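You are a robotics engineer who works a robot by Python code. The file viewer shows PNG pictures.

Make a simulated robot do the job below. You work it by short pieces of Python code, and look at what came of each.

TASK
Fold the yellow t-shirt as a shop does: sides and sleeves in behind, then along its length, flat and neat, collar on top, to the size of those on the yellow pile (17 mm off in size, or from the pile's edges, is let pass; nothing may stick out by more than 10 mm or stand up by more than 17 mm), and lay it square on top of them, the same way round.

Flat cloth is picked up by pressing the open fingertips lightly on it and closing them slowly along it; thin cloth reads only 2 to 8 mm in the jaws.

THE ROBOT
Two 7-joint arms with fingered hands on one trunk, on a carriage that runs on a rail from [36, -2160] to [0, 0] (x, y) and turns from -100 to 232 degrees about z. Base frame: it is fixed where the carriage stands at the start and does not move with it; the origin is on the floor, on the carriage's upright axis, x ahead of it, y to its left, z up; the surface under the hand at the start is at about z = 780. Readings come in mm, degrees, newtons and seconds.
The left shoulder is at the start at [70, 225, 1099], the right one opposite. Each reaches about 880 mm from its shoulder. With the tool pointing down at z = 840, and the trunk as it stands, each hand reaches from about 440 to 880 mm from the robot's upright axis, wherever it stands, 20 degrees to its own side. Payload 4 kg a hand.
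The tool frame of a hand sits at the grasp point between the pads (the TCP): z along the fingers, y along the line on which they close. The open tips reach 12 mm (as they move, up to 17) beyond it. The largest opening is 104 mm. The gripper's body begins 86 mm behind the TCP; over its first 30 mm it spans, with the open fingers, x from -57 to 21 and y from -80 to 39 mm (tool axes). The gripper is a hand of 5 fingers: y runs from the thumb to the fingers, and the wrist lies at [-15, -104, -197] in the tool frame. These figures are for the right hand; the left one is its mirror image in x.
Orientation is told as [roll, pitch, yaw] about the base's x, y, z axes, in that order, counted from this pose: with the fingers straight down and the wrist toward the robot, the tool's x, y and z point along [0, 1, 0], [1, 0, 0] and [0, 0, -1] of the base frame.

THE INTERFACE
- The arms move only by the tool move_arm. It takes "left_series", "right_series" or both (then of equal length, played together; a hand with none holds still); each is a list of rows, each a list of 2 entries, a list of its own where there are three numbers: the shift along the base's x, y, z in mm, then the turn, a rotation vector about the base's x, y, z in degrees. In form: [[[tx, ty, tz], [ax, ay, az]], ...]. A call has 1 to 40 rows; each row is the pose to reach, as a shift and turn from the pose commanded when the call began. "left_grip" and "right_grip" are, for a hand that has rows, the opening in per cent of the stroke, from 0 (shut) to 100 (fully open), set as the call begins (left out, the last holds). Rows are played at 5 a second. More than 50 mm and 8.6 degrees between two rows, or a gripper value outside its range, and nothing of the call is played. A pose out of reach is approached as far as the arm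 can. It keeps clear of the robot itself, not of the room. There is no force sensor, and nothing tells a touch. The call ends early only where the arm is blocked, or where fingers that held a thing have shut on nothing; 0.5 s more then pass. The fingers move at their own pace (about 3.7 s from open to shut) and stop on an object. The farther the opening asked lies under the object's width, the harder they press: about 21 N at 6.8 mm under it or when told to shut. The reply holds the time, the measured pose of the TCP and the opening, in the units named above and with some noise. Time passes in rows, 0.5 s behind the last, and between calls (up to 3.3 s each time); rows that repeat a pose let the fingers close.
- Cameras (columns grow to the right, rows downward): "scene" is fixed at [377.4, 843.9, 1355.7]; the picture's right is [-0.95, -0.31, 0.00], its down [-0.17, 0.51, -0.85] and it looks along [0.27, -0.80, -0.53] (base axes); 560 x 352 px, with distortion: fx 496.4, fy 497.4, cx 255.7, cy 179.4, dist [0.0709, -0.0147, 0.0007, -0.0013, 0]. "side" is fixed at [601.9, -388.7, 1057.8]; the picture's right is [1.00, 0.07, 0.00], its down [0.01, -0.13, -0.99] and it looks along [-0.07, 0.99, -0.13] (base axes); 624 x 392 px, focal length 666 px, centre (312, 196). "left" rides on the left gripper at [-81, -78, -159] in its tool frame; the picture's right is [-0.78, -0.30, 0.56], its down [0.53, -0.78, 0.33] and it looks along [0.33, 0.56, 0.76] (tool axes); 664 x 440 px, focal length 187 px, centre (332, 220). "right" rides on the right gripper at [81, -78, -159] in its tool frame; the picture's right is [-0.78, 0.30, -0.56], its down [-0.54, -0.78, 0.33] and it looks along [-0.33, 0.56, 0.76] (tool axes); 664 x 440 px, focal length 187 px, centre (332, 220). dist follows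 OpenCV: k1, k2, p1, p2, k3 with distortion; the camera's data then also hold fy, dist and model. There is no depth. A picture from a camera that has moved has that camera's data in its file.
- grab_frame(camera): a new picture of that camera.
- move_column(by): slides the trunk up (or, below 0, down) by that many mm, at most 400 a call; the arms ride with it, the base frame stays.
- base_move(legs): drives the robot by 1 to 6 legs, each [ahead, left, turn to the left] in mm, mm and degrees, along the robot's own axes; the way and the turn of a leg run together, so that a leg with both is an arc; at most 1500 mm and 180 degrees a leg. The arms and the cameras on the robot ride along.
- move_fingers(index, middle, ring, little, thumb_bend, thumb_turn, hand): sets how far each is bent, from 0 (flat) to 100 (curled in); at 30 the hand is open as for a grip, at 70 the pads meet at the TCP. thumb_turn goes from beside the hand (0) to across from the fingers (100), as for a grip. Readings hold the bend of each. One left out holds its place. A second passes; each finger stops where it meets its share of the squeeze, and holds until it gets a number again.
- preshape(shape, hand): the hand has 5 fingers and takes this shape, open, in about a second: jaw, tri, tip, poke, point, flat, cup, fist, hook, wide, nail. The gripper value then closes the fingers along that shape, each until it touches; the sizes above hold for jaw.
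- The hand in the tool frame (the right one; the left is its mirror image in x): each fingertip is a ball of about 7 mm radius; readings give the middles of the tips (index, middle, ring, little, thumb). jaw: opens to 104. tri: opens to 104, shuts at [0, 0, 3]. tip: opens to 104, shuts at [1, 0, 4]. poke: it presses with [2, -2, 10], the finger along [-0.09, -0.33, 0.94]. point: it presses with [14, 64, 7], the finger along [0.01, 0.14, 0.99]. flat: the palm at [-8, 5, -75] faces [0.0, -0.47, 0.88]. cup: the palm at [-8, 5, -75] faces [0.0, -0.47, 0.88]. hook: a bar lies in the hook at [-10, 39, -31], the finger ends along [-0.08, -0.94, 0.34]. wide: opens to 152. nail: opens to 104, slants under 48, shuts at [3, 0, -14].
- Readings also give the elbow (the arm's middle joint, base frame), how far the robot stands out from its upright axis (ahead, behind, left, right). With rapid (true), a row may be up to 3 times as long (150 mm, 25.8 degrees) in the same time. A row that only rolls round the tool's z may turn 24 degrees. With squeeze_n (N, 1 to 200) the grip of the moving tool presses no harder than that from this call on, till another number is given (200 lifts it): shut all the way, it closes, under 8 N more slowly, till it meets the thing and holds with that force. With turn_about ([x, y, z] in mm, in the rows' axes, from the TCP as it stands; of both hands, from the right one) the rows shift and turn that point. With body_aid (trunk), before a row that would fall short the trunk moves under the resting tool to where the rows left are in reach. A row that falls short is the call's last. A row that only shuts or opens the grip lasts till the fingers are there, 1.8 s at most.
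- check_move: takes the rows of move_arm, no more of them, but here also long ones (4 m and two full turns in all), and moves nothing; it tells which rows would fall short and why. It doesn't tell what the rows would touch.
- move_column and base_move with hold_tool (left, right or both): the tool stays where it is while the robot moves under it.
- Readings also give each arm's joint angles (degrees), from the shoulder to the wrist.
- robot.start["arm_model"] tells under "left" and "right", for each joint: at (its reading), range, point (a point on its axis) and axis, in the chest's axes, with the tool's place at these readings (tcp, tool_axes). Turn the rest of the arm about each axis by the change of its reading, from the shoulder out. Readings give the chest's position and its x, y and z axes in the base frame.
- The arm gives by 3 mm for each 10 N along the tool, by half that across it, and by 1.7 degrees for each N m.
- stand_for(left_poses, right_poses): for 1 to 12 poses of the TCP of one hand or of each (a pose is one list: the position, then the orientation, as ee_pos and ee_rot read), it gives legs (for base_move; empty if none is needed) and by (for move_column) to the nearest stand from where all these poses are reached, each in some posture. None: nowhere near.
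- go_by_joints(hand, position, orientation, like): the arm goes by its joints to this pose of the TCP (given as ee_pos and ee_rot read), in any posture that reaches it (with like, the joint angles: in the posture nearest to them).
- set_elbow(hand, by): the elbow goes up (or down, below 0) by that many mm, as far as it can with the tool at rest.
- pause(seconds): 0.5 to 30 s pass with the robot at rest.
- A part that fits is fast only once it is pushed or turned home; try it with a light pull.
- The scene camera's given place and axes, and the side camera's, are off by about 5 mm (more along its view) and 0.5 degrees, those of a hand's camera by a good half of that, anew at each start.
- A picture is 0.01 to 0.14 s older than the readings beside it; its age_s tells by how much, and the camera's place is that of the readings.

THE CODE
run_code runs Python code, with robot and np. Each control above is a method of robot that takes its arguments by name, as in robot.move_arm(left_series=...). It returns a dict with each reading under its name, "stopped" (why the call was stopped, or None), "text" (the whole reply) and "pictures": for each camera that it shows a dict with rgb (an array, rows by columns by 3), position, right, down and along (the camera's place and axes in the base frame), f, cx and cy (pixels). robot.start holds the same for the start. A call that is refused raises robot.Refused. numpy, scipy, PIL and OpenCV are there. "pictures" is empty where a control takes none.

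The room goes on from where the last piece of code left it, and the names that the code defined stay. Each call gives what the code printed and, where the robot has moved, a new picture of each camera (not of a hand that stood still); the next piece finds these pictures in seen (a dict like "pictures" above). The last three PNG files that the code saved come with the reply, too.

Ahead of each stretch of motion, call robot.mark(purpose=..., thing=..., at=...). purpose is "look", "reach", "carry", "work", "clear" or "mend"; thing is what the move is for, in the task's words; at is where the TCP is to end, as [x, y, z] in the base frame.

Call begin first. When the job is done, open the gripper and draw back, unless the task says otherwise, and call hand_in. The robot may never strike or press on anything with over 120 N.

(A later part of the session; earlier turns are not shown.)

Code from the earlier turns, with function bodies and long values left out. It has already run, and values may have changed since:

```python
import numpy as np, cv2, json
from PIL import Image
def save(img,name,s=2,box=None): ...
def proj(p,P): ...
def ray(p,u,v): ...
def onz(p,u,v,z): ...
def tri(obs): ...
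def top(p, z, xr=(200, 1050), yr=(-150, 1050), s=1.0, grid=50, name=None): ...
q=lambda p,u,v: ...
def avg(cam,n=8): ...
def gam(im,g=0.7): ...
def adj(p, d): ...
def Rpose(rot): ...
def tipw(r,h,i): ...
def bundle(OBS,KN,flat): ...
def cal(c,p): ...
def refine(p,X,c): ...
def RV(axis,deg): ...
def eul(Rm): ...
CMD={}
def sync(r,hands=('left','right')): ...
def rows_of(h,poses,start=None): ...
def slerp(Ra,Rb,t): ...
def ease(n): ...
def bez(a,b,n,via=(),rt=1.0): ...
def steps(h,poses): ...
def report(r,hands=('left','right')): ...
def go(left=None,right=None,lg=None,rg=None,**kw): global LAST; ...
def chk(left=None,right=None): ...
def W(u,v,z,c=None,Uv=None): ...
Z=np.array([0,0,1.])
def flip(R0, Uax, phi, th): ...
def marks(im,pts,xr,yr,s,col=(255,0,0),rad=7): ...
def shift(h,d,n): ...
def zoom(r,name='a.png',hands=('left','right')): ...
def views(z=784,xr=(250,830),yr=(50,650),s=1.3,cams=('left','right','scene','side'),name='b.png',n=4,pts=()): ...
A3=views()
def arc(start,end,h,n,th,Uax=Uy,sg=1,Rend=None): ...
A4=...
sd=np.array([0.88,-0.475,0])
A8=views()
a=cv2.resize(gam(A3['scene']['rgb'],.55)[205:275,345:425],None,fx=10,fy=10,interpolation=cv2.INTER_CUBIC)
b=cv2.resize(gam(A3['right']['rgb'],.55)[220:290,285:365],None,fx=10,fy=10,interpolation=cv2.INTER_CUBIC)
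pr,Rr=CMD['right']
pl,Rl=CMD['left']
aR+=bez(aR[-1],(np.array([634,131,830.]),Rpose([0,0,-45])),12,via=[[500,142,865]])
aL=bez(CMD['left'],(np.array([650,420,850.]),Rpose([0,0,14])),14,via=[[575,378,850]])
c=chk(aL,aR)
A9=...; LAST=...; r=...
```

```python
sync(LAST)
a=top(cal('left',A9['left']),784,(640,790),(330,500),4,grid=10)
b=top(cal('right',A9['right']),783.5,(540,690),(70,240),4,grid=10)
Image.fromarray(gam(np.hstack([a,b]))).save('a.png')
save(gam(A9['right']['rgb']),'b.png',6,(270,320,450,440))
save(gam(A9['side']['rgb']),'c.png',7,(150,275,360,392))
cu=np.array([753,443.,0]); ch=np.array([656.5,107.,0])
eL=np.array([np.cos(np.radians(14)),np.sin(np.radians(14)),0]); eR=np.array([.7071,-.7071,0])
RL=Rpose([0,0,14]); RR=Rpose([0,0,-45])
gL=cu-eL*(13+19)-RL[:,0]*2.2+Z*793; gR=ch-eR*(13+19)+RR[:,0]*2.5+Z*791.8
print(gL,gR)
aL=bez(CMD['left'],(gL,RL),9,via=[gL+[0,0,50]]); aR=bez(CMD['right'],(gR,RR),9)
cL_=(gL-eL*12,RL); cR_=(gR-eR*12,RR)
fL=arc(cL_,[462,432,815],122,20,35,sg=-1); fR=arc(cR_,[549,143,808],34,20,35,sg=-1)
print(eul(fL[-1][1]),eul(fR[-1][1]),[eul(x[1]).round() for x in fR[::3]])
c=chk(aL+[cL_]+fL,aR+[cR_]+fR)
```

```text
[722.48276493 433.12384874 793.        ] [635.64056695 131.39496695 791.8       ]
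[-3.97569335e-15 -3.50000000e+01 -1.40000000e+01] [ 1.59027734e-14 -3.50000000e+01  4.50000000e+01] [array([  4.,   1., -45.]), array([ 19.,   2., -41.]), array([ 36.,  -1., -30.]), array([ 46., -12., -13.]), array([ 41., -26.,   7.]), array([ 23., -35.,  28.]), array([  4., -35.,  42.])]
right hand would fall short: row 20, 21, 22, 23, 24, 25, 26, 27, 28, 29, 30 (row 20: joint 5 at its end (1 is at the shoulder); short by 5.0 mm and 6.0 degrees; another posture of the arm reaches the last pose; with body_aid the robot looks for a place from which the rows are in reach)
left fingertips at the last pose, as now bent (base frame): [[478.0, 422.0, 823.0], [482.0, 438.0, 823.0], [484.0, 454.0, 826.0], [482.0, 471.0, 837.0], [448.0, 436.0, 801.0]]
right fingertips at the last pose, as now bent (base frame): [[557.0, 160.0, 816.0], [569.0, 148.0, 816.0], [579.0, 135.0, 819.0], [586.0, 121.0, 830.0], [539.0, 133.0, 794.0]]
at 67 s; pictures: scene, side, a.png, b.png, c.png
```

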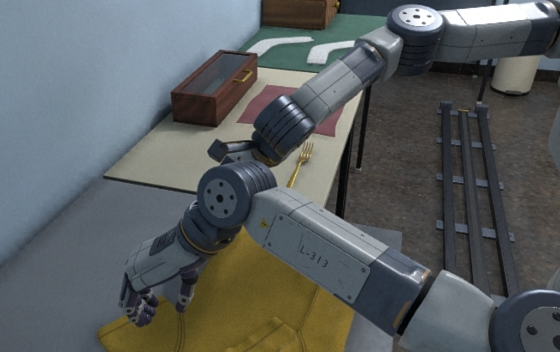

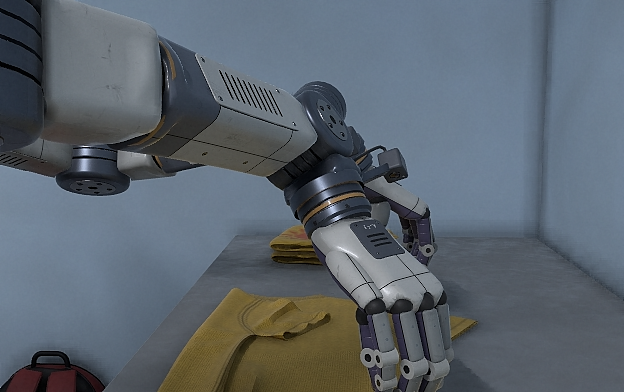

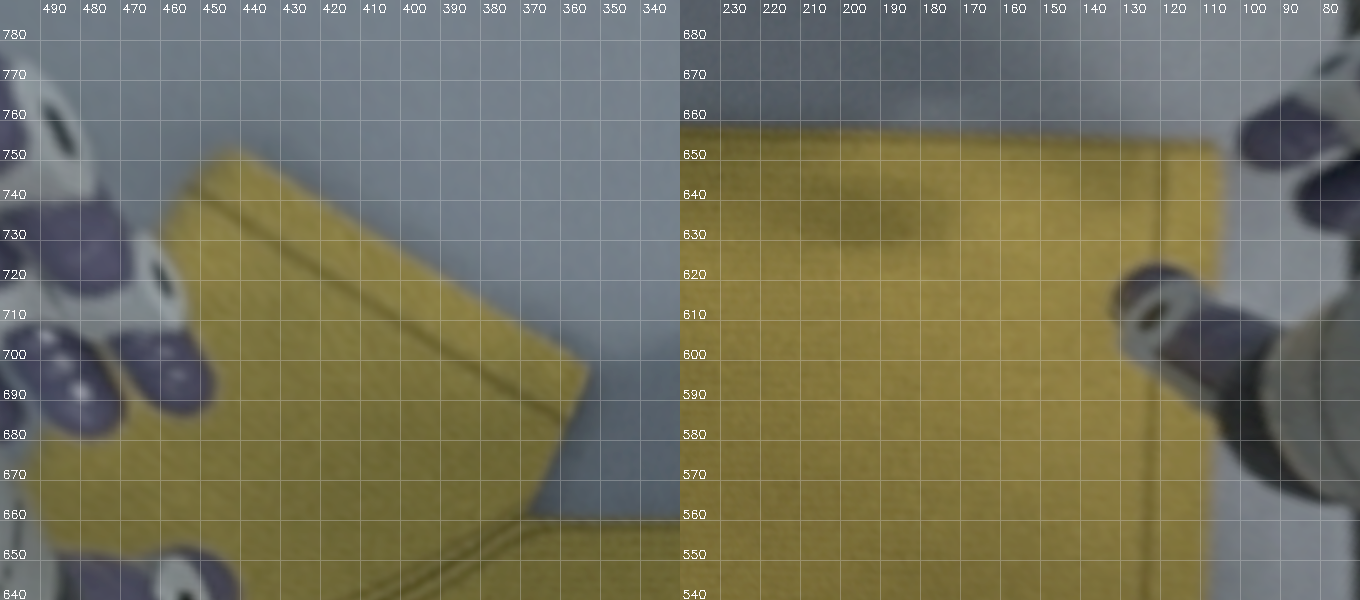

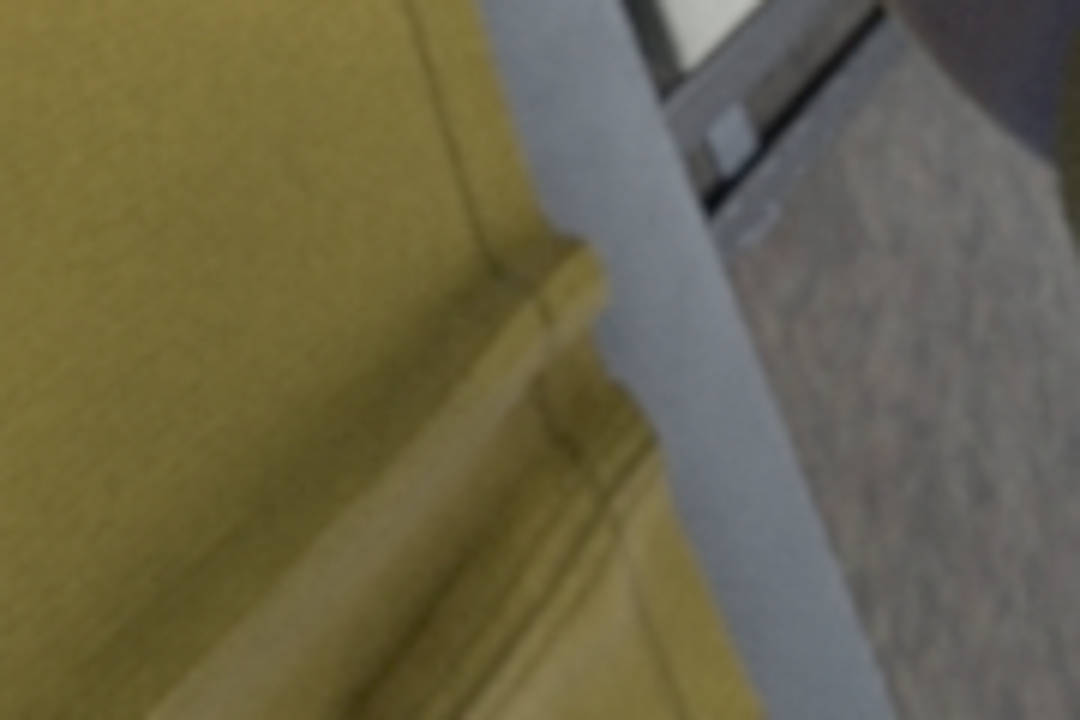

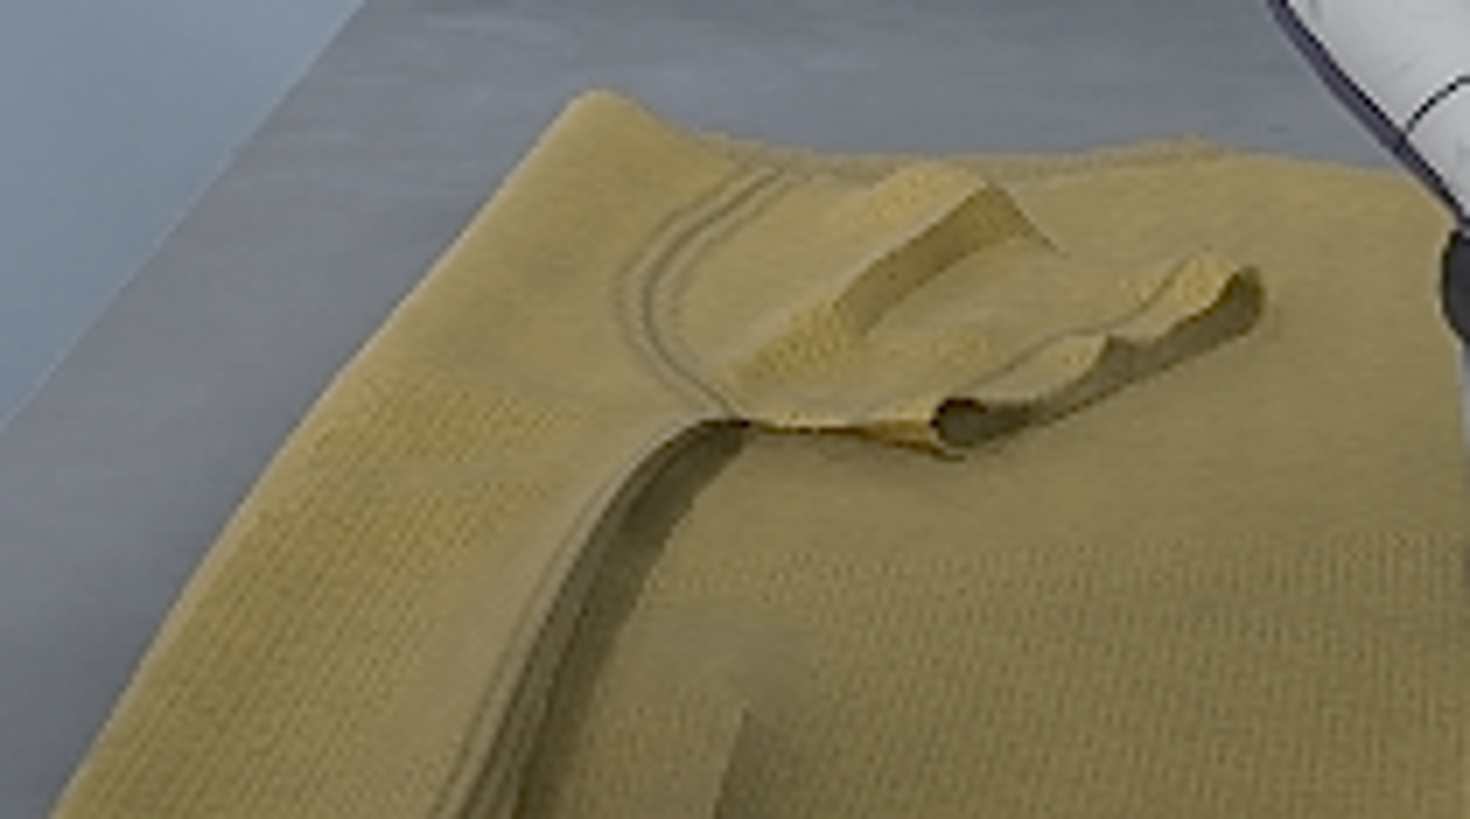

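```python
cu=np.array([754,442.,0]); ch=np.array([655,104.,0])
gL=cu-eL*(13+19)-RL[:,0]*2.2+Z*793
def arc2(start,end,Rend,h,n):
    p0,R0=start; out=[]
    for t in ease(n):
        ph=np.pi*t; s=(1-np.cos(ph))/2
        out.append((p0*(1-s)+np.array(end,float)*s+Z*h*np.sin(ph),slerp(R0,Rend,t)))
    return out
for y0,y1,pt_ in [(-45,45,-35),(-45,30,-35),(-45,15,-35),(-45,0,-35),(-45,30,-25),(-45,45,-20),(-45,-20,-35)]:
    e=np.array([np.cos(np.radians(y0)),np.sin(np.radians(y0)),0]); RR=Rpose([0,0,y0])
    gR=ch-e*(13+19)+RR[:,0]*2.5+Z*791.8
    aR=bez(CMD['right'],(gR,RR),9); cR_=(gR-e*12,RR)
    fR=arc2(cR_,[549,140,808],Rpose([0,pt_,y1]),34,20)
    c=robot.check_move(right_series=rows_of('right',aR+[cR_]+fR)); print(y0,y1,pt_,c['text'].split('\n')[0][:260])
```

```text
-45 45 -35 right hand would fall short: row 26, 27, 28, 29, 30 (row 26: joint 3, 5 at its end (1 is at the shoulder); short by 8.0 mm and 7.0 degrees; another posture of the arm reaches the last pose; with body_aid the robot looks for a place from which the rows are in r
-45 30 -35 right hand would fall short: row 28, 29, 30 (row 28: joint 3, 5 at its end (1 is at the shoulder); short by 3.0 mm and 2.0 degrees; another posture of the arm reaches the last pose; with body_aid the robot looks for a place from which the rows are in reach)
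-45 15 -35 every row is in reach
-45 0 -35 every row is in reach
-45 30 -25 every row is in reach
-45 45 -20 every row is in reach
-45 -20 -35 every row is in reach
at 67 s; pictures: scene, side
```

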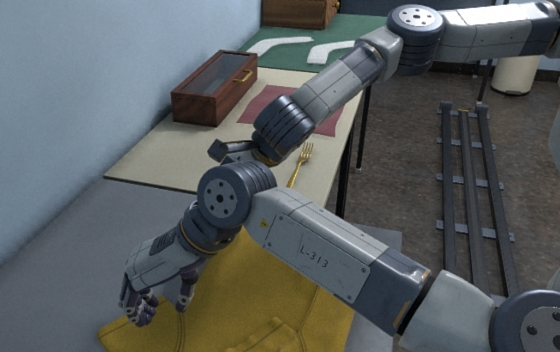

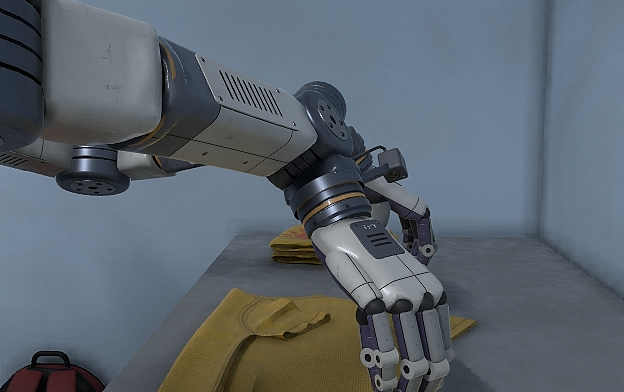

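```python
RR=Rpose([0,0,-45]); gR=ch-eR*(13+19)+RR[:,0]*2.5+Z*791.8
gL=cu-eL*(13+19)-RL[:,0]*2.2+Z*793
robot.mark(purpose='reach',thing='far hem corner and far cuff of the yellow t-shirt',at=[float(x) for x in gL])
aL=bez(CMD['left'],(gL,RL),9,via=[gL+[0,0,45]]); aR=bez(CMD['right'],(gR,RR),9,via=[gR+[0,0,15]])
r=go(aL,aR); zoom(r)
```

```text
["left joints allow a turn about the tool's z of: [40.0, -70.0]", "right joints allow a turn about the tool's z of: [0.0, -100.0]"]
t 68.8 stopped None chest z 1100.0
left [723.5 432.1 795.5] [-0.1, -0.2, 14.0] err [ 0.  -0.   2.5] [-0.  -0.2 -0. ] open 22.4 bend [62.0, 61.0, 61.0, 61.0, 61.0, 100.0]
   tips [[742.7, 430.9, 791.4], [738.9, 447.2, 791.7], [736.3, 462.5, 795.4], [704.2, 427.6, 791.6]] joints [62.9, 36.4, -51.8, 54.2, 46.6, -58.6, 23.1] elbow [297.9, 436.0, 982.0]
right [633.8 128.2 793.2] [0.1, -0.1, -45.0] err [-0.3 -0.2  1.4] [ 0.  -0.1  0. ] open 23.3 bend [61.0, 61.0, 61.0, 61.0, 61.0, 100.0]
   tips [[651.8, 118.6, 789.9], [639.0, 106.6, 789.1], [628.8, 95.9, 793.0], [619.5, 142.7, 790.4]] joints [80.8, -16.7, -97.8, 42.3, -127.1, 92.9, -69.0] elbow [392.0, -82.0, 1046.0]
at 69 s; pictures: scene, right, left, side, a.png
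```

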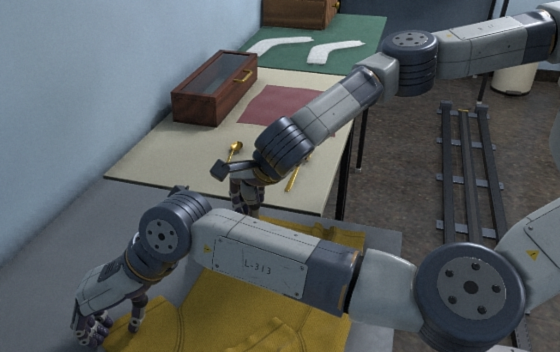

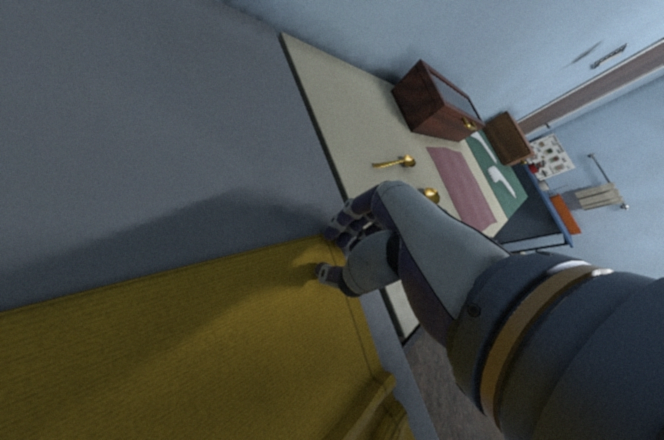

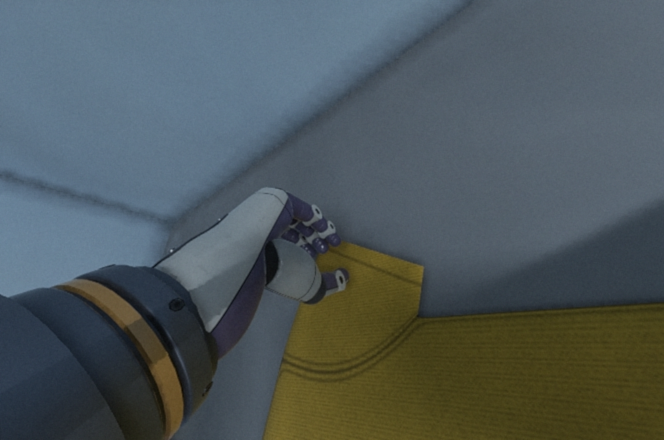

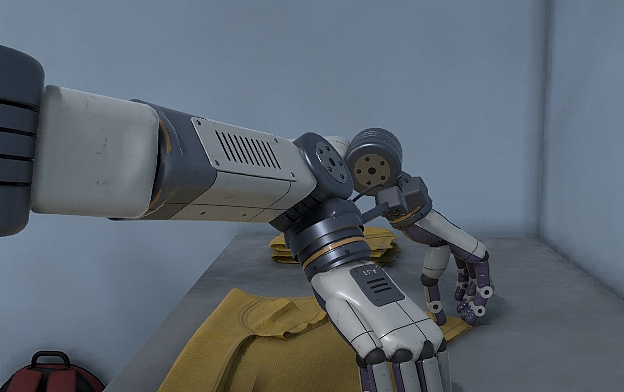

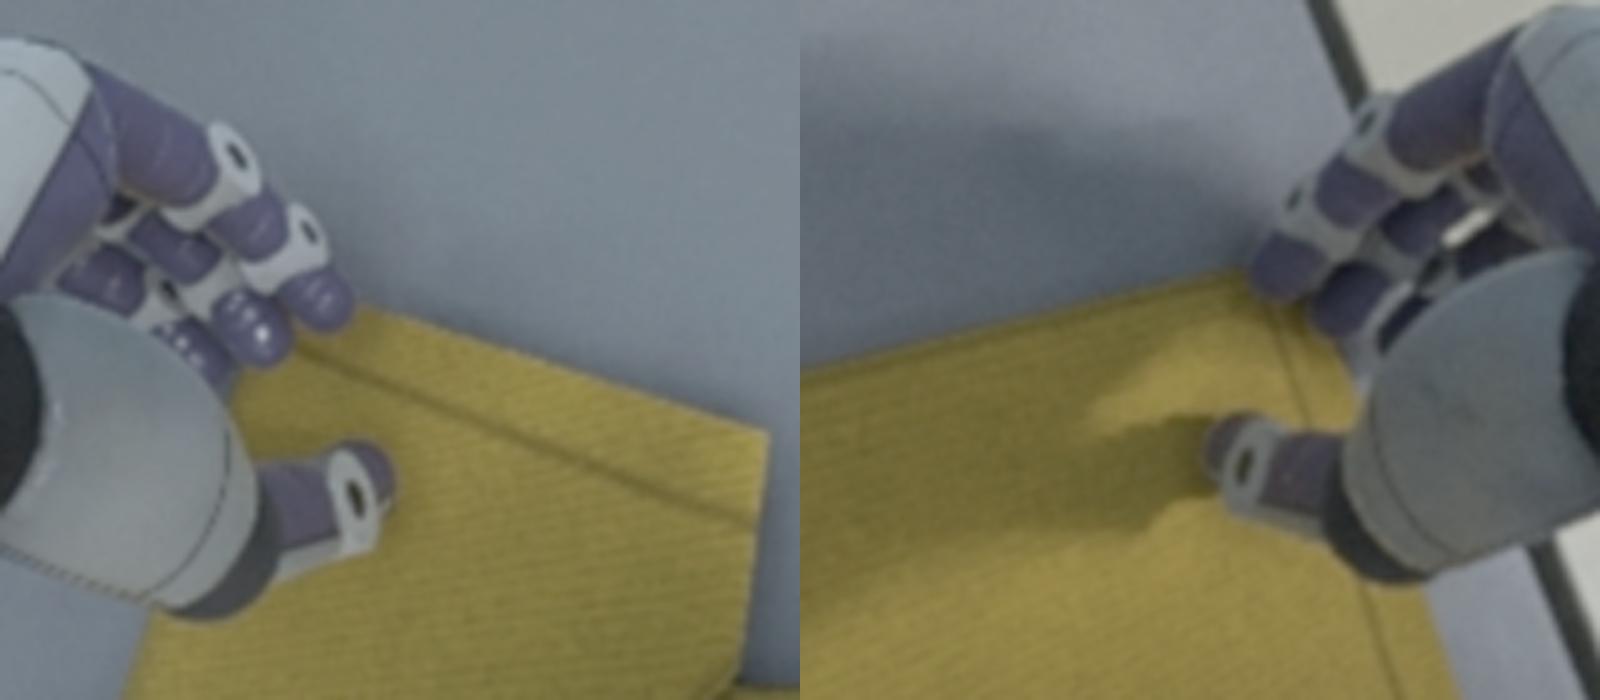

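```python
pl,_=CMD['left']; pr,_=CMD['right']
fr=[.35,.7,.9,1,1,1]
aL=[(pl-eL*10.5*f+Z*0.5,RL) for f in fr]; aR=[(pr+np.array([-6.5,7.5,0])*f,RR) for f in fr]
r=go(aL,aR,lg=0,rg=0)
fL=arc(CMD['left'],[466,430,818],122,20,35,sg=-1); fR=arc2(CMD['right'],[551,139,809],Rpose([0,-33,20]),34,20)
print(steps('left',fL),steps('right',fR))
c=chk(fL,fR)
robot.mark(purpose='work',thing='fold the far side and sleeve of the yellow t-shirt in',at=[466,430,818])
r=go(fL[:5],fR[:5]); zoom(r)
```

```text
["left joints allow a turn about the tool's z of: [50.0, -70.0]", "right joints allow a turn about the tool's z of: [0.0, -100.0]"]
t 70.5 stopped None chest z 1099.9
left [713.1 429.4 795.2] [-0.1, -0.1, 14.0] err [-0.2 -0.2  1.7] [-0.1 -0.1 -0. ] open 0.0 bend [69.0, 72.0, 72.0, 72.0, 70.0, 100.0]
   tips [[717.4, 425.7, 790.8], [711.4, 439.7, 792.2], [707.1, 455.7, 795.6], [710.6, 431.0, 790.4]] joints [61.4, 38.3, -51.6, 58.5, 46.2, -59.8, 25.2] elbow [289.0, 443.9, 979.0]
right [626.9 136.3 792.7] [0.1, 0.0, -45.0] err [-0.7  0.4  0.9] [ 0.1 -0.1  0. ] open 0.0 bend [69.0, 72.0, 72.0, 72.0, 70.0, 100.0]
   tips [[634.8, 137.3, 787.8], [618.2, 128.3, 789.5], [606.5, 117.1, 791.3], [625.6, 137.7, 789.9]] joints [80.6, -17.7, -97.9, 42.1, -126.9, 93.4, -68.3] elbow [390.0, -76.0, 1045.0]
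(np.float64(24.6), np.float64(3.3)) (np.float64(7.9), np.float64(4.5))
every row is in reach
left fingertips at the last pose, as now bent (base frame): [[470.0, 422.0, 816.0], [472.0, 439.0, 817.0], [472.0, 457.0, 817.0], [471.0, 473.0, 829.0], [468.0, 431.0, 816.0]]
right fingertips at the last pose, as now bent (base frame): [[552.0, 149.0, 807.0], [556.0, 130.0, 806.0], [560.0, 113.0, 808.0], [561.0, 97.0, 820.0], [551.0, 139.0, 807.0]]
["left joints allow a turn about the tool's z of: [70.0, -100.0]", "right joints allow a turn about the tool's z of: [20.0, -90.0]"]
t 72.3 stopped None chest z 1099.8
left [689.1 430.1 868.4] [-8.4, -6.3, 12.6] err [ 0.1  0.5 -0.2] [-0.  -0.1  0.4] open 0.0 bend [68.0, 71.0, 71.0, 71.0, 71.0, 100.0]
   tips [[695.0, 422.3, 865.1], [688.2, 441.9, 863.3], [686.8, 457.1, 864.6], [689.4, 430.9, 866.7]] joints [58.2, 48.3, -44.8, 74.5, 53.1, -60.0, 27.7] elbow [246.0, 488.0, 987.0]
right [620.6 136.8 813.5] [3.0, -6.3, -32.6] err [ 0.5  0.6 -0.2] [-0.1  0.1 -0.3] open 0.0 bend [68.0, 71.0, 71.0, 71.0, 70.0, 100.0]
   tips [[628.1, 140.4, 809.3], [617.0, 125.9, 809.0], [608.4, 111.4, 812.2], [616.2, 138.0, 810.7]] joints [82.0, -10.0, -97.9, 61.6, -135.5, 93.5, -68.0] elbow [407.0, -119.0, 1051.0]
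at 73 s; pictures: scene, right, left, side, a.png
```

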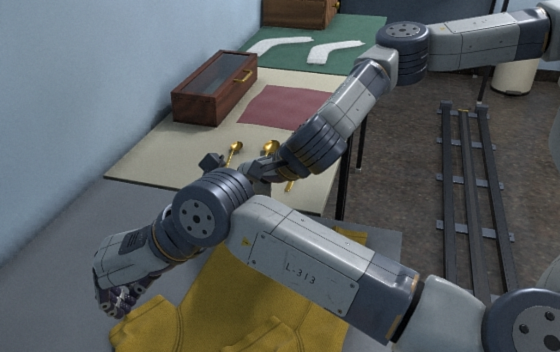

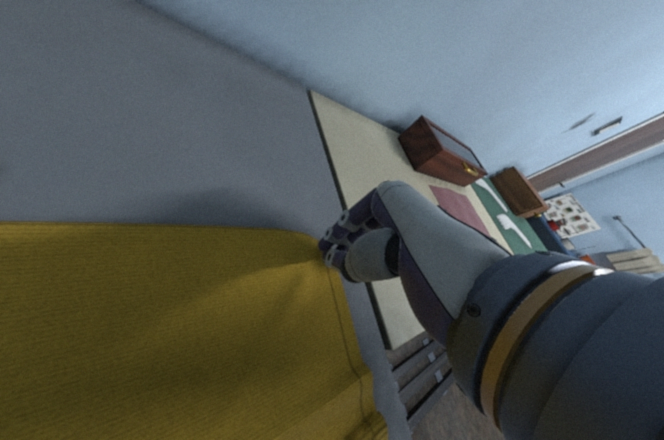

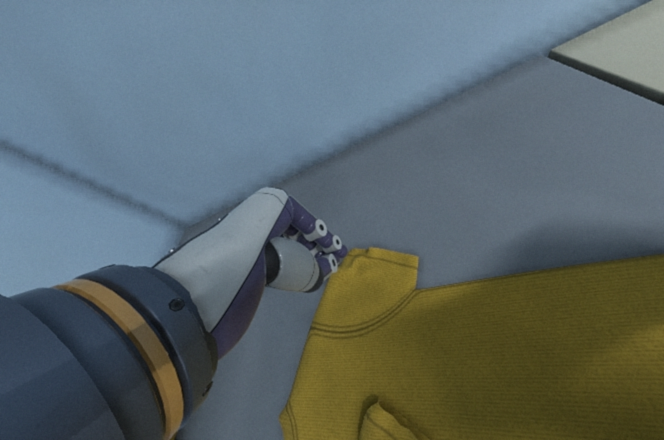

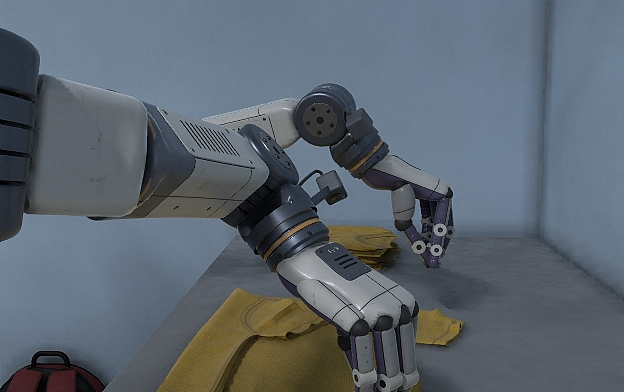

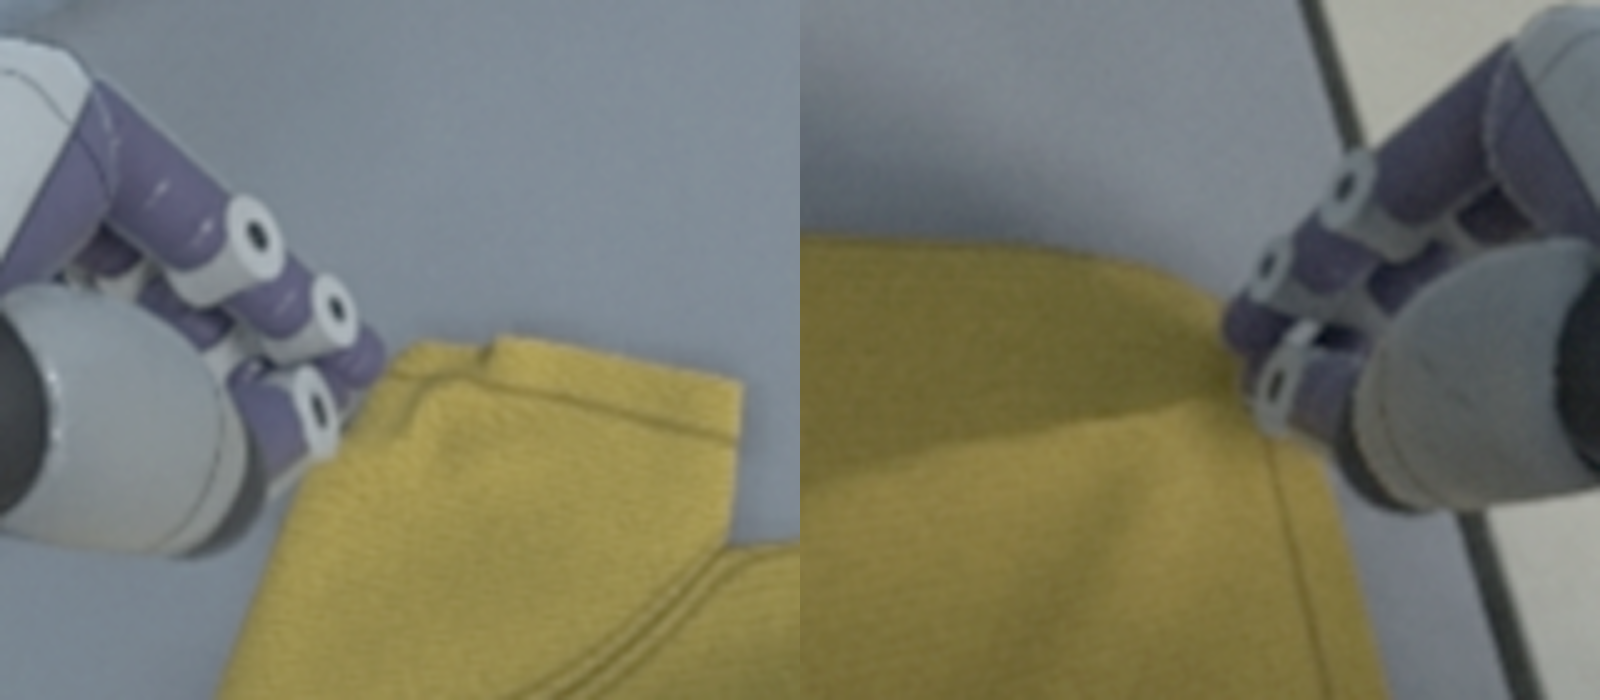

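```python
B={c:avg(c,6) for c in ['left','side','scene']}
a=top(cal('left',B['left']),785,(640,790),(330,500),4,grid=10)
b=top(cal('scene',B['scene']),785,(640,790),(330,500),4,grid=10)
Image.fromarray(gam(np.hstack([a,b]))).save('a.png')
save(gam(B['side']['rgb']),'b.png',12,(395,235,495,355))
save(gam(B['left']['rgb']),'c.png',10,(300,230,430,340))
```

```text
at 73 s; pictures: a.png, b.png, c.png
```

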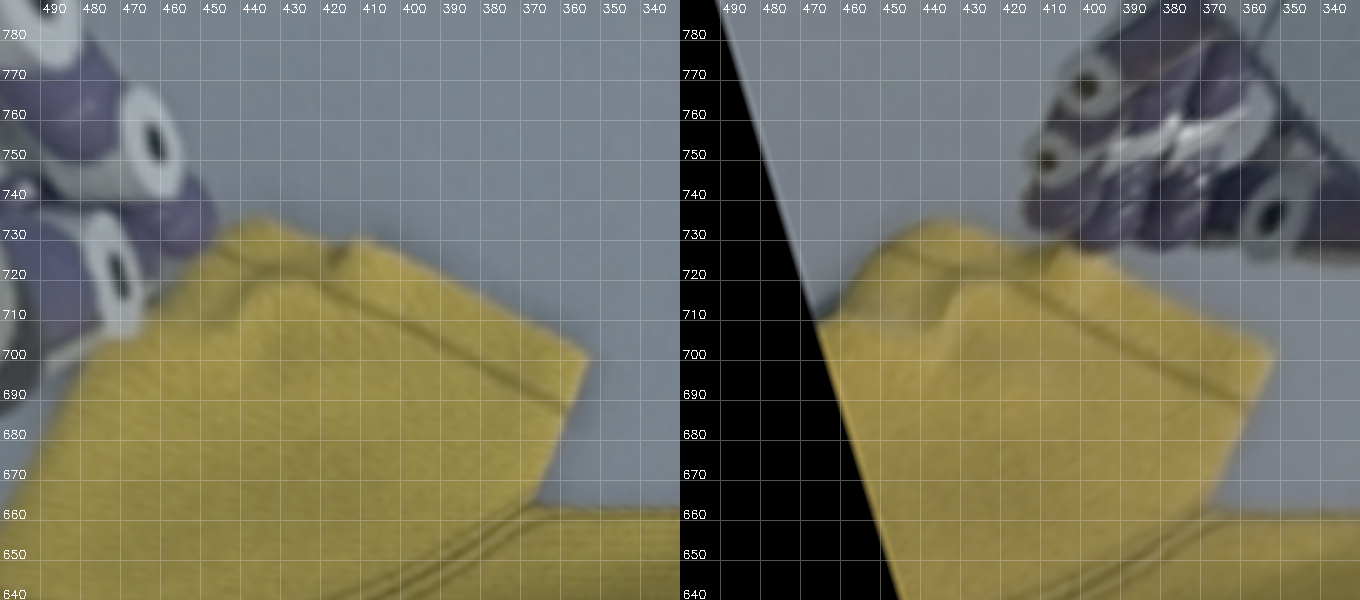

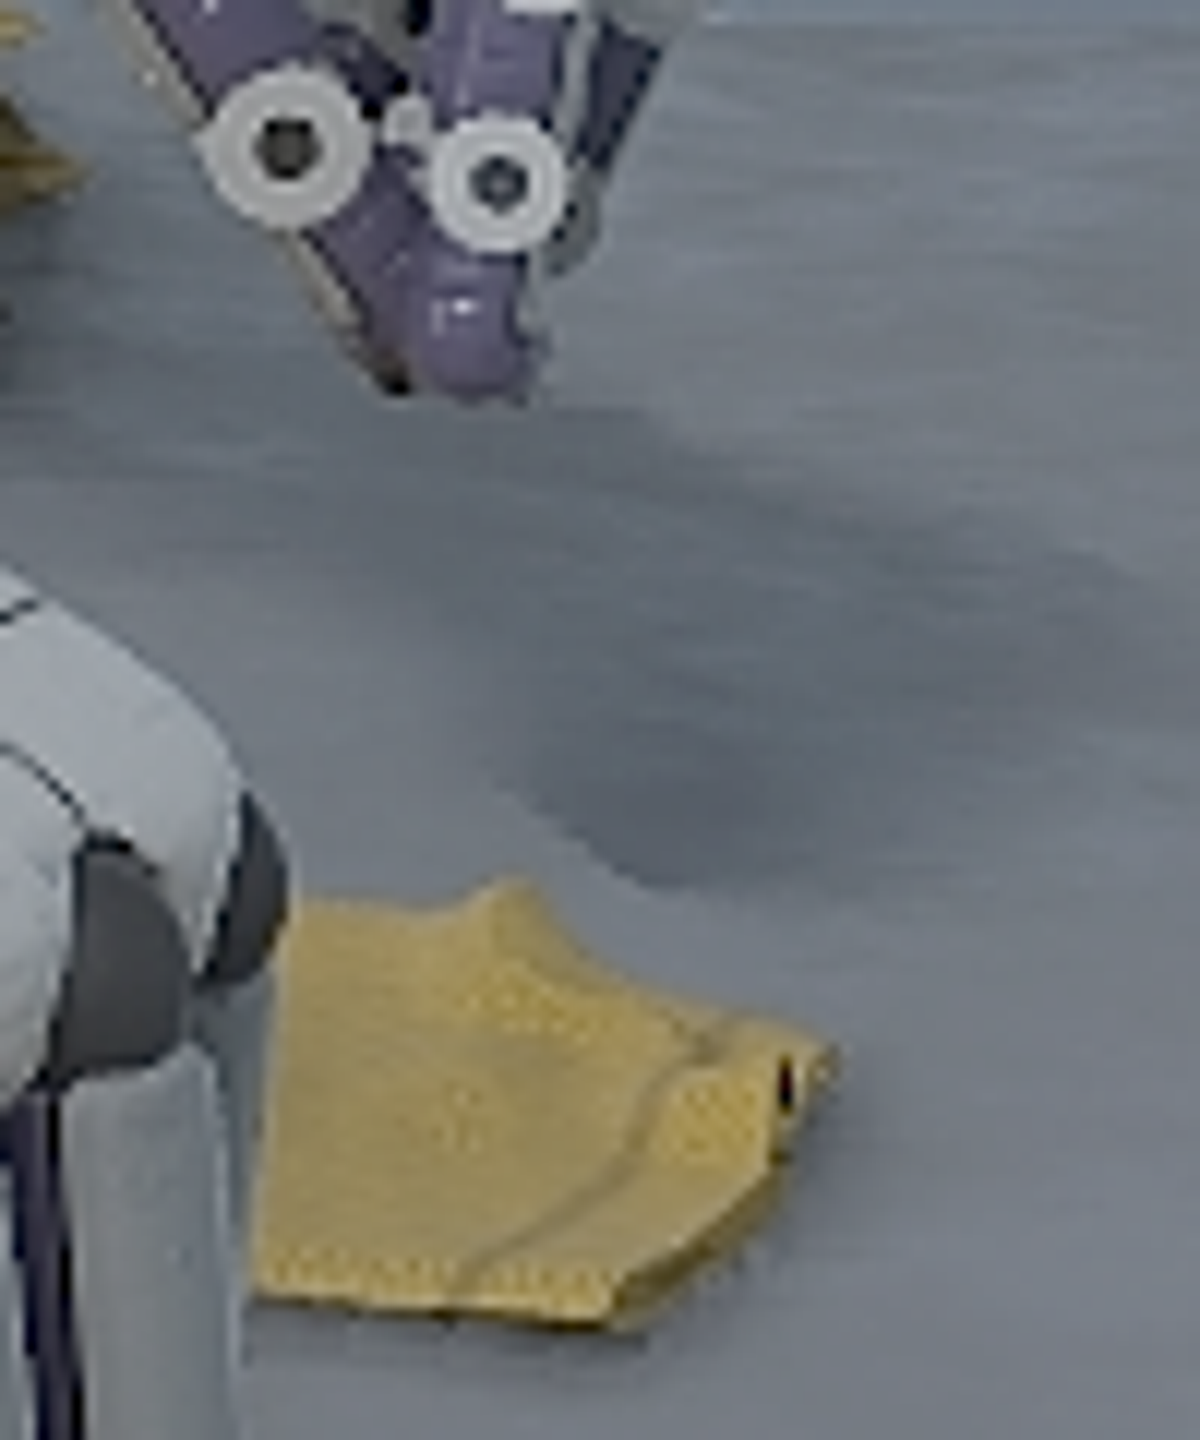

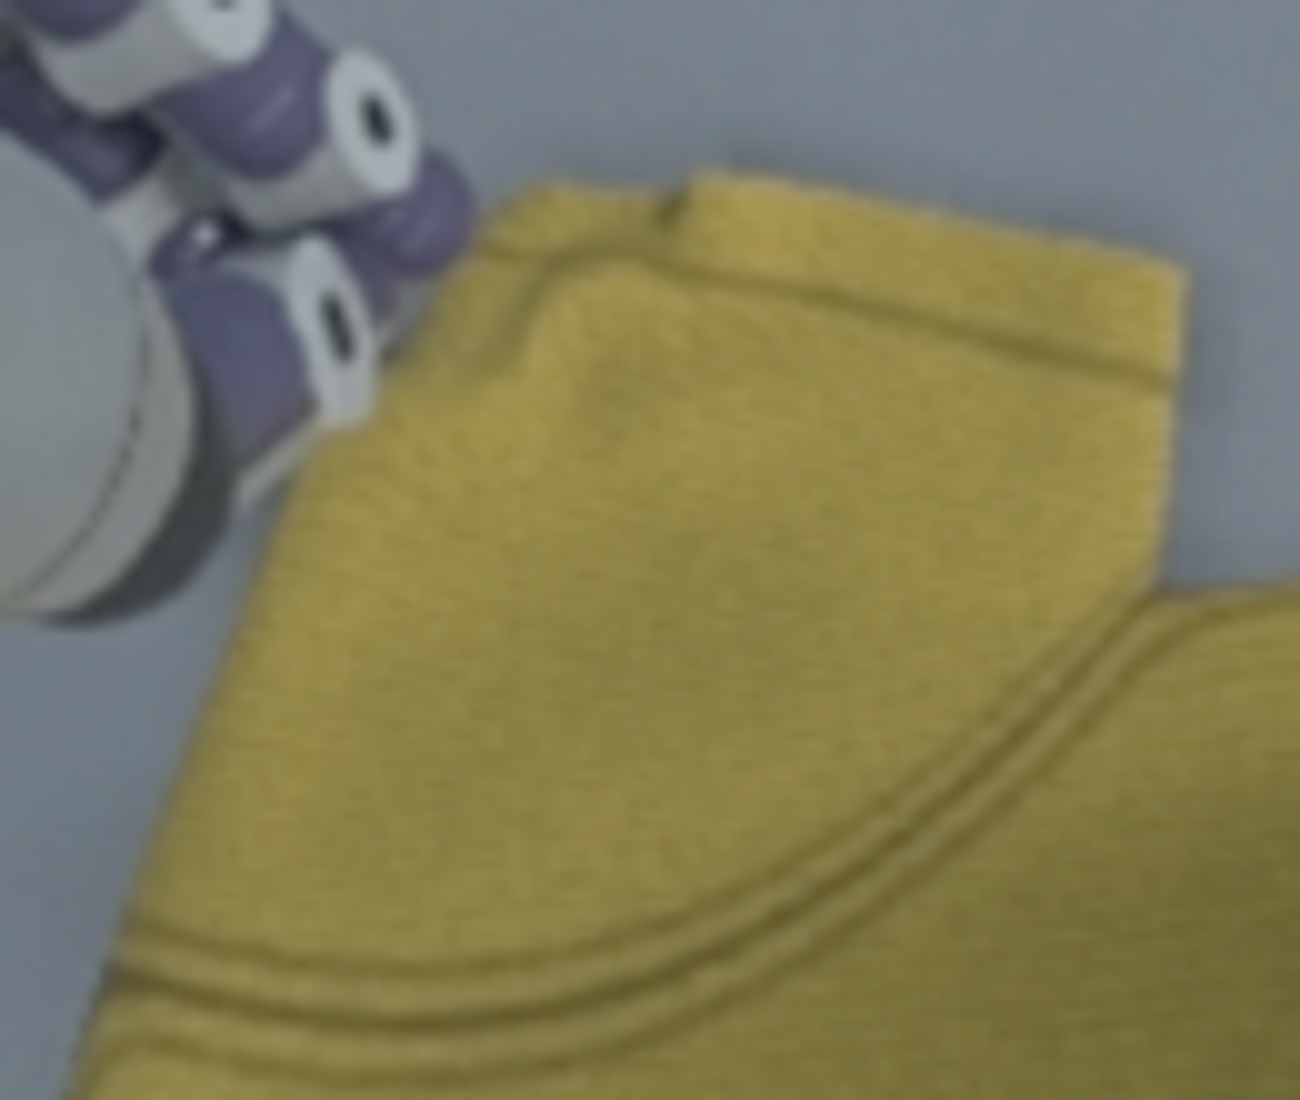

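```python
robot.mark(purpose='mend',thing='far cuff of the yellow t-shirt, missed by the pinch',at=[706,424,793])
gL=np.array([706,424,792.8])
aL=bez(CMD['left'],(gL,RL),8,via=[gL+[0,0,40]],rt=.7)
r=go(aL,None,lg=28)
zoom(r,'a.png',('left',))
aL=[(gL-eL*9*f,RL) for f in [.25,.5,.75,.9,1,1,1]]
r=go(aL,None,lg=0)
zoom(r,'b.png',('left',))
# the lever is now from the thumb's place on the sleeve
startL=CMD['left']
fL=arc(startL,[484,424,816],108,20,35,sg=-1)
robot.mark(purpose='work',thing='fold the far side and sleeve of the yellow t-shirt in',at=[484,424,816])
r=go(fL[:5],None); zoom(r,'c.png')
```

```text
["left joints allow a turn about the tool's z of: [50.0, -80.0]"]
t 75.0 stopped None chest z 1100.4
left [706.3 424.5 795.4] [-0.1, -0.5, 14.1] err [0.3 0.5 2.6] [ 0.  -0.5  0.1] open 29.6 bend [59.0, 59.0, 59.0, 59.0, 58.0, 100.0]
   tips [[728.1, 422.9, 791.6], [724.9, 440.4, 791.0], [721.1, 457.3, 795.1], [684.4, 418.3, 791.9]] joints [60.3, 39.7, -51.9, 62.0, 45.5, -60.2, 27.7] elbow [282.0, 450.0, 977.0]
["left joints allow a turn about the tool's z of: [60.0, -80.0]"]
t 76.9 stopped None chest z 1100.3
left [697.5 421.4 796. ] [-0.2, -0.2, 14.1] err [ 0.2 -0.4  3.2] [-0.1 -0.2  0.1] open 0.0 bend [68.0, 70.0, 72.0, 72.0, 70.0, 100.0]
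   tips [[703.0, 415.0, 791.2], [698.5, 433.2, 791.4], [689.4, 447.6, 794.4], [687.5, 418.7, 791.7]] joints [59.3, 41.0, -51.7, 65.1, 45.3, -61.3, 29.1] elbow [275.0, 456.0, 975.0]
["left joints allow a turn about the tool's z of: [80.0, -110.0]"]
t 78.4 stopped None chest z 1100.3
left [675.8 422.2 859.6] [-8.2, -6.4, 12.1] err [-0.5  0.2  0.2] [ 0.2 -0.1 -0.1] open 0.0 bend [69.0, 71.0, 72.0, 72.0, 70.0, 100.0]
   tips [[680.2, 414.7, 857.9], [677.5, 433.2, 854.9], [668.8, 449.7, 856.1], [668.1, 421.0, 854.7]] joints [55.7, 50.1, -45.0, 78.7, 52.3, -59.4, 30.3] elbow [234.0, 494.0, 983.0]
at 79 s; pictures: scene, left, side, a.png, b.png, c.png
```

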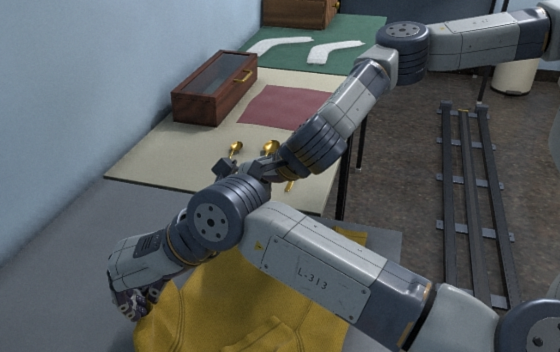

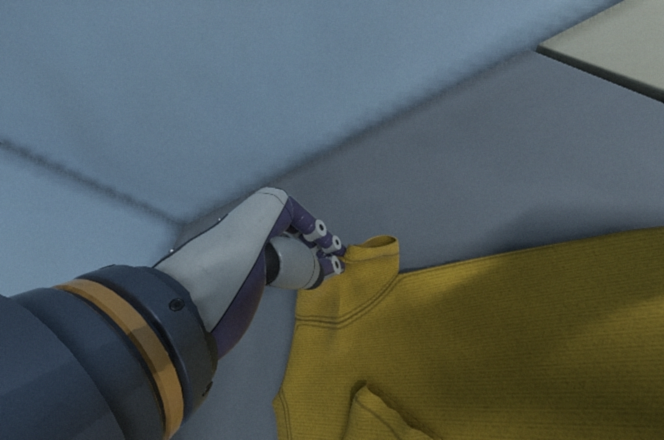

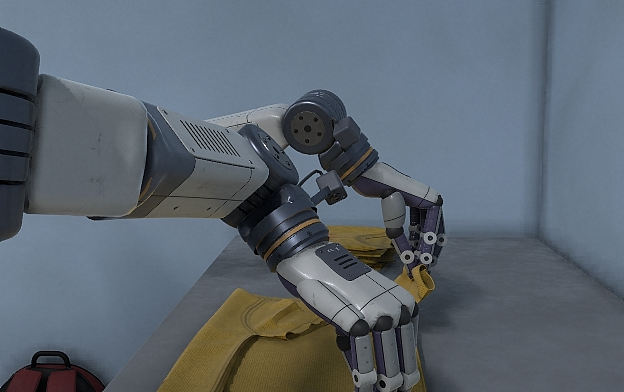

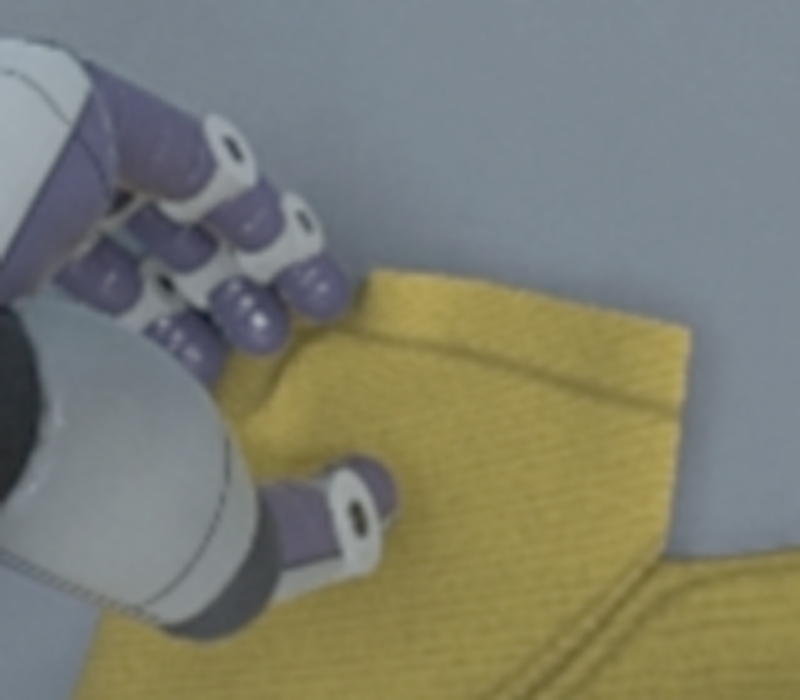

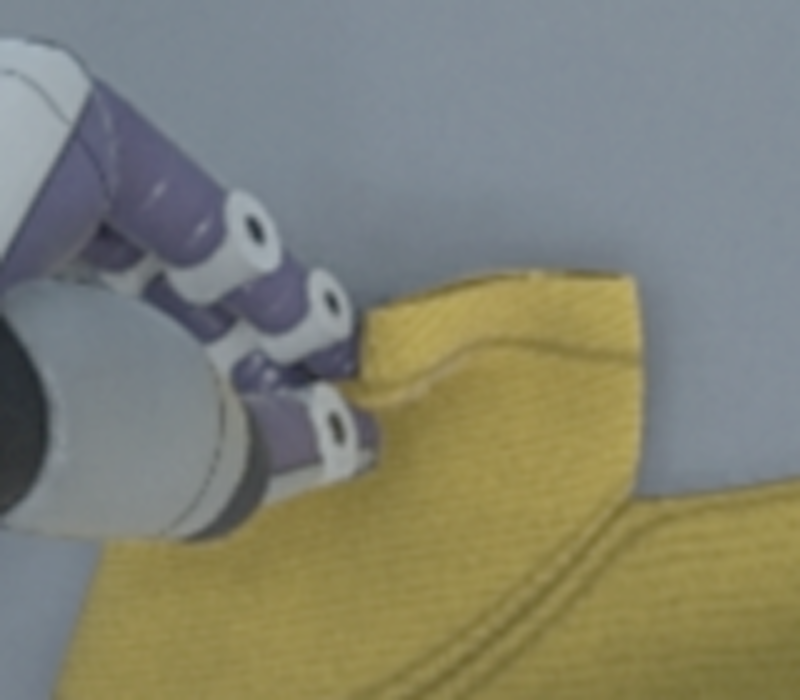

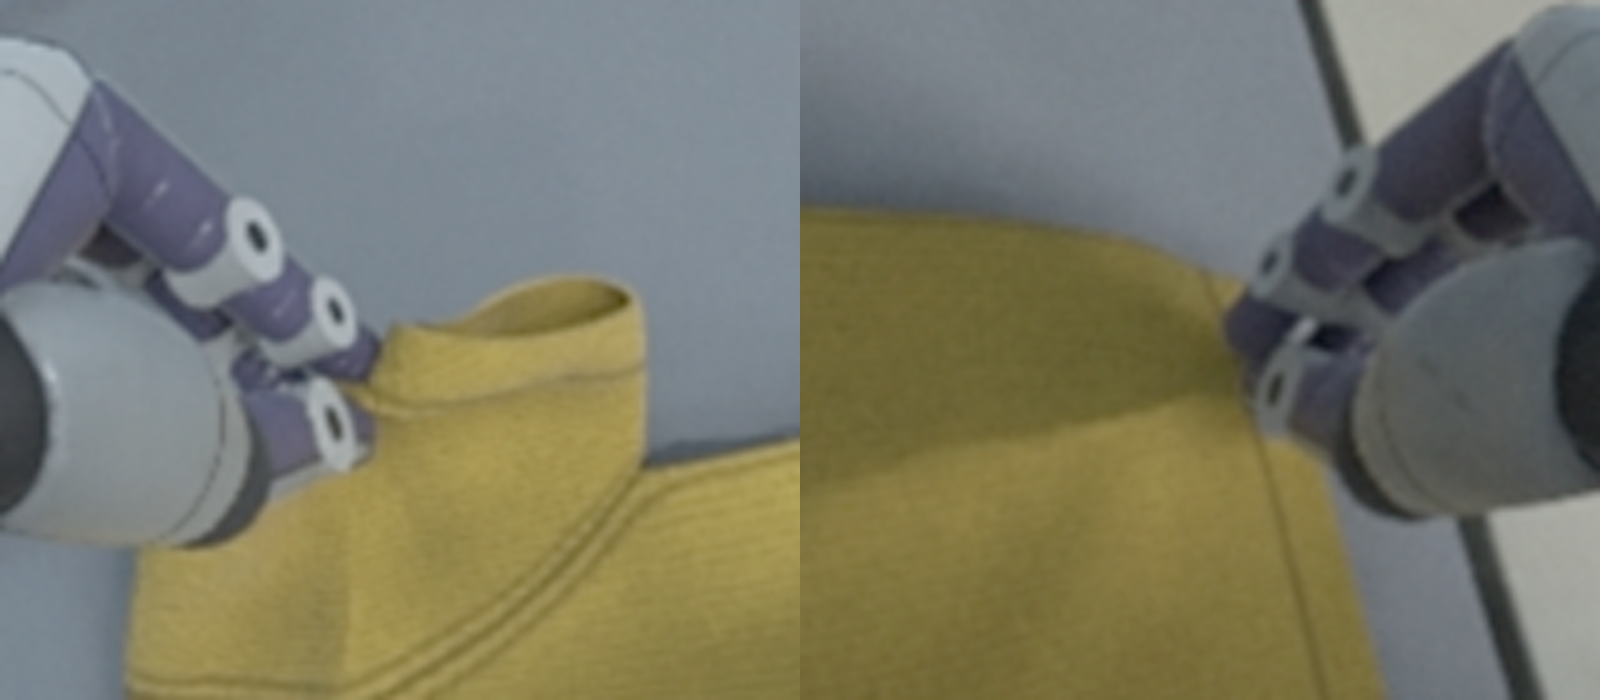

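```python
fL=arc(startL,[494,421,817],106,20,35,sg=-1)
robot.mark(purpose='work',thing='fold the far side and sleeve of the yellow t-shirt in',at=[494,421,817])
r=go(fL[5:],fR[5:]); zoom(r); A10=views(z=787)
```

```text
["left joints allow a turn about the tool's z of: [0.0, -140.0]", "right joints allow a turn about the tool's z of: [310.0, 0.0]"]
t 82.5 stopped None chest z 1098.3
left [493.5 422.  816.5] [0.1, -35.0, -14.0] err [-0.5  1.  -0.5] [ 0.1 -0.   0.1] open 0.0 bend [68.0, 71.0, 72.0, 72.0, 70.0, 100.0]
   tips [[495.4, 413.4, 815.3], [500.3, 431.2, 815.0], [498.8, 450.2, 816.3], [488.7, 423.6, 808.5]] joints [44.8, 90.3, -78.9, 112.7, -71.8, -15.3, 150.9] elbow [46.0, 570.0, 1088.0]
right [550.7 139.2 808.5] [0.1, -33.1, 20.0] err [-0.3  0.2 -0.5] [ 0.1 -0.1  0.1] open 0.0 bend [68.0, 71.0, 71.0, 71.0, 72.0, 100.0]
   tips [[553.7, 147.5, 806.5], [557.9, 130.2, 807.6], [562.9, 113.9, 810.0], [548.7, 136.9, 804.1]] joints [105.2, -8.7, -139.6, 103.8, -164.1, 71.8, -38.9] elbow [407.0, -133.0, 1171.0]
at 83 s; pictures: scene, right, left, side, a.png, b.png
```

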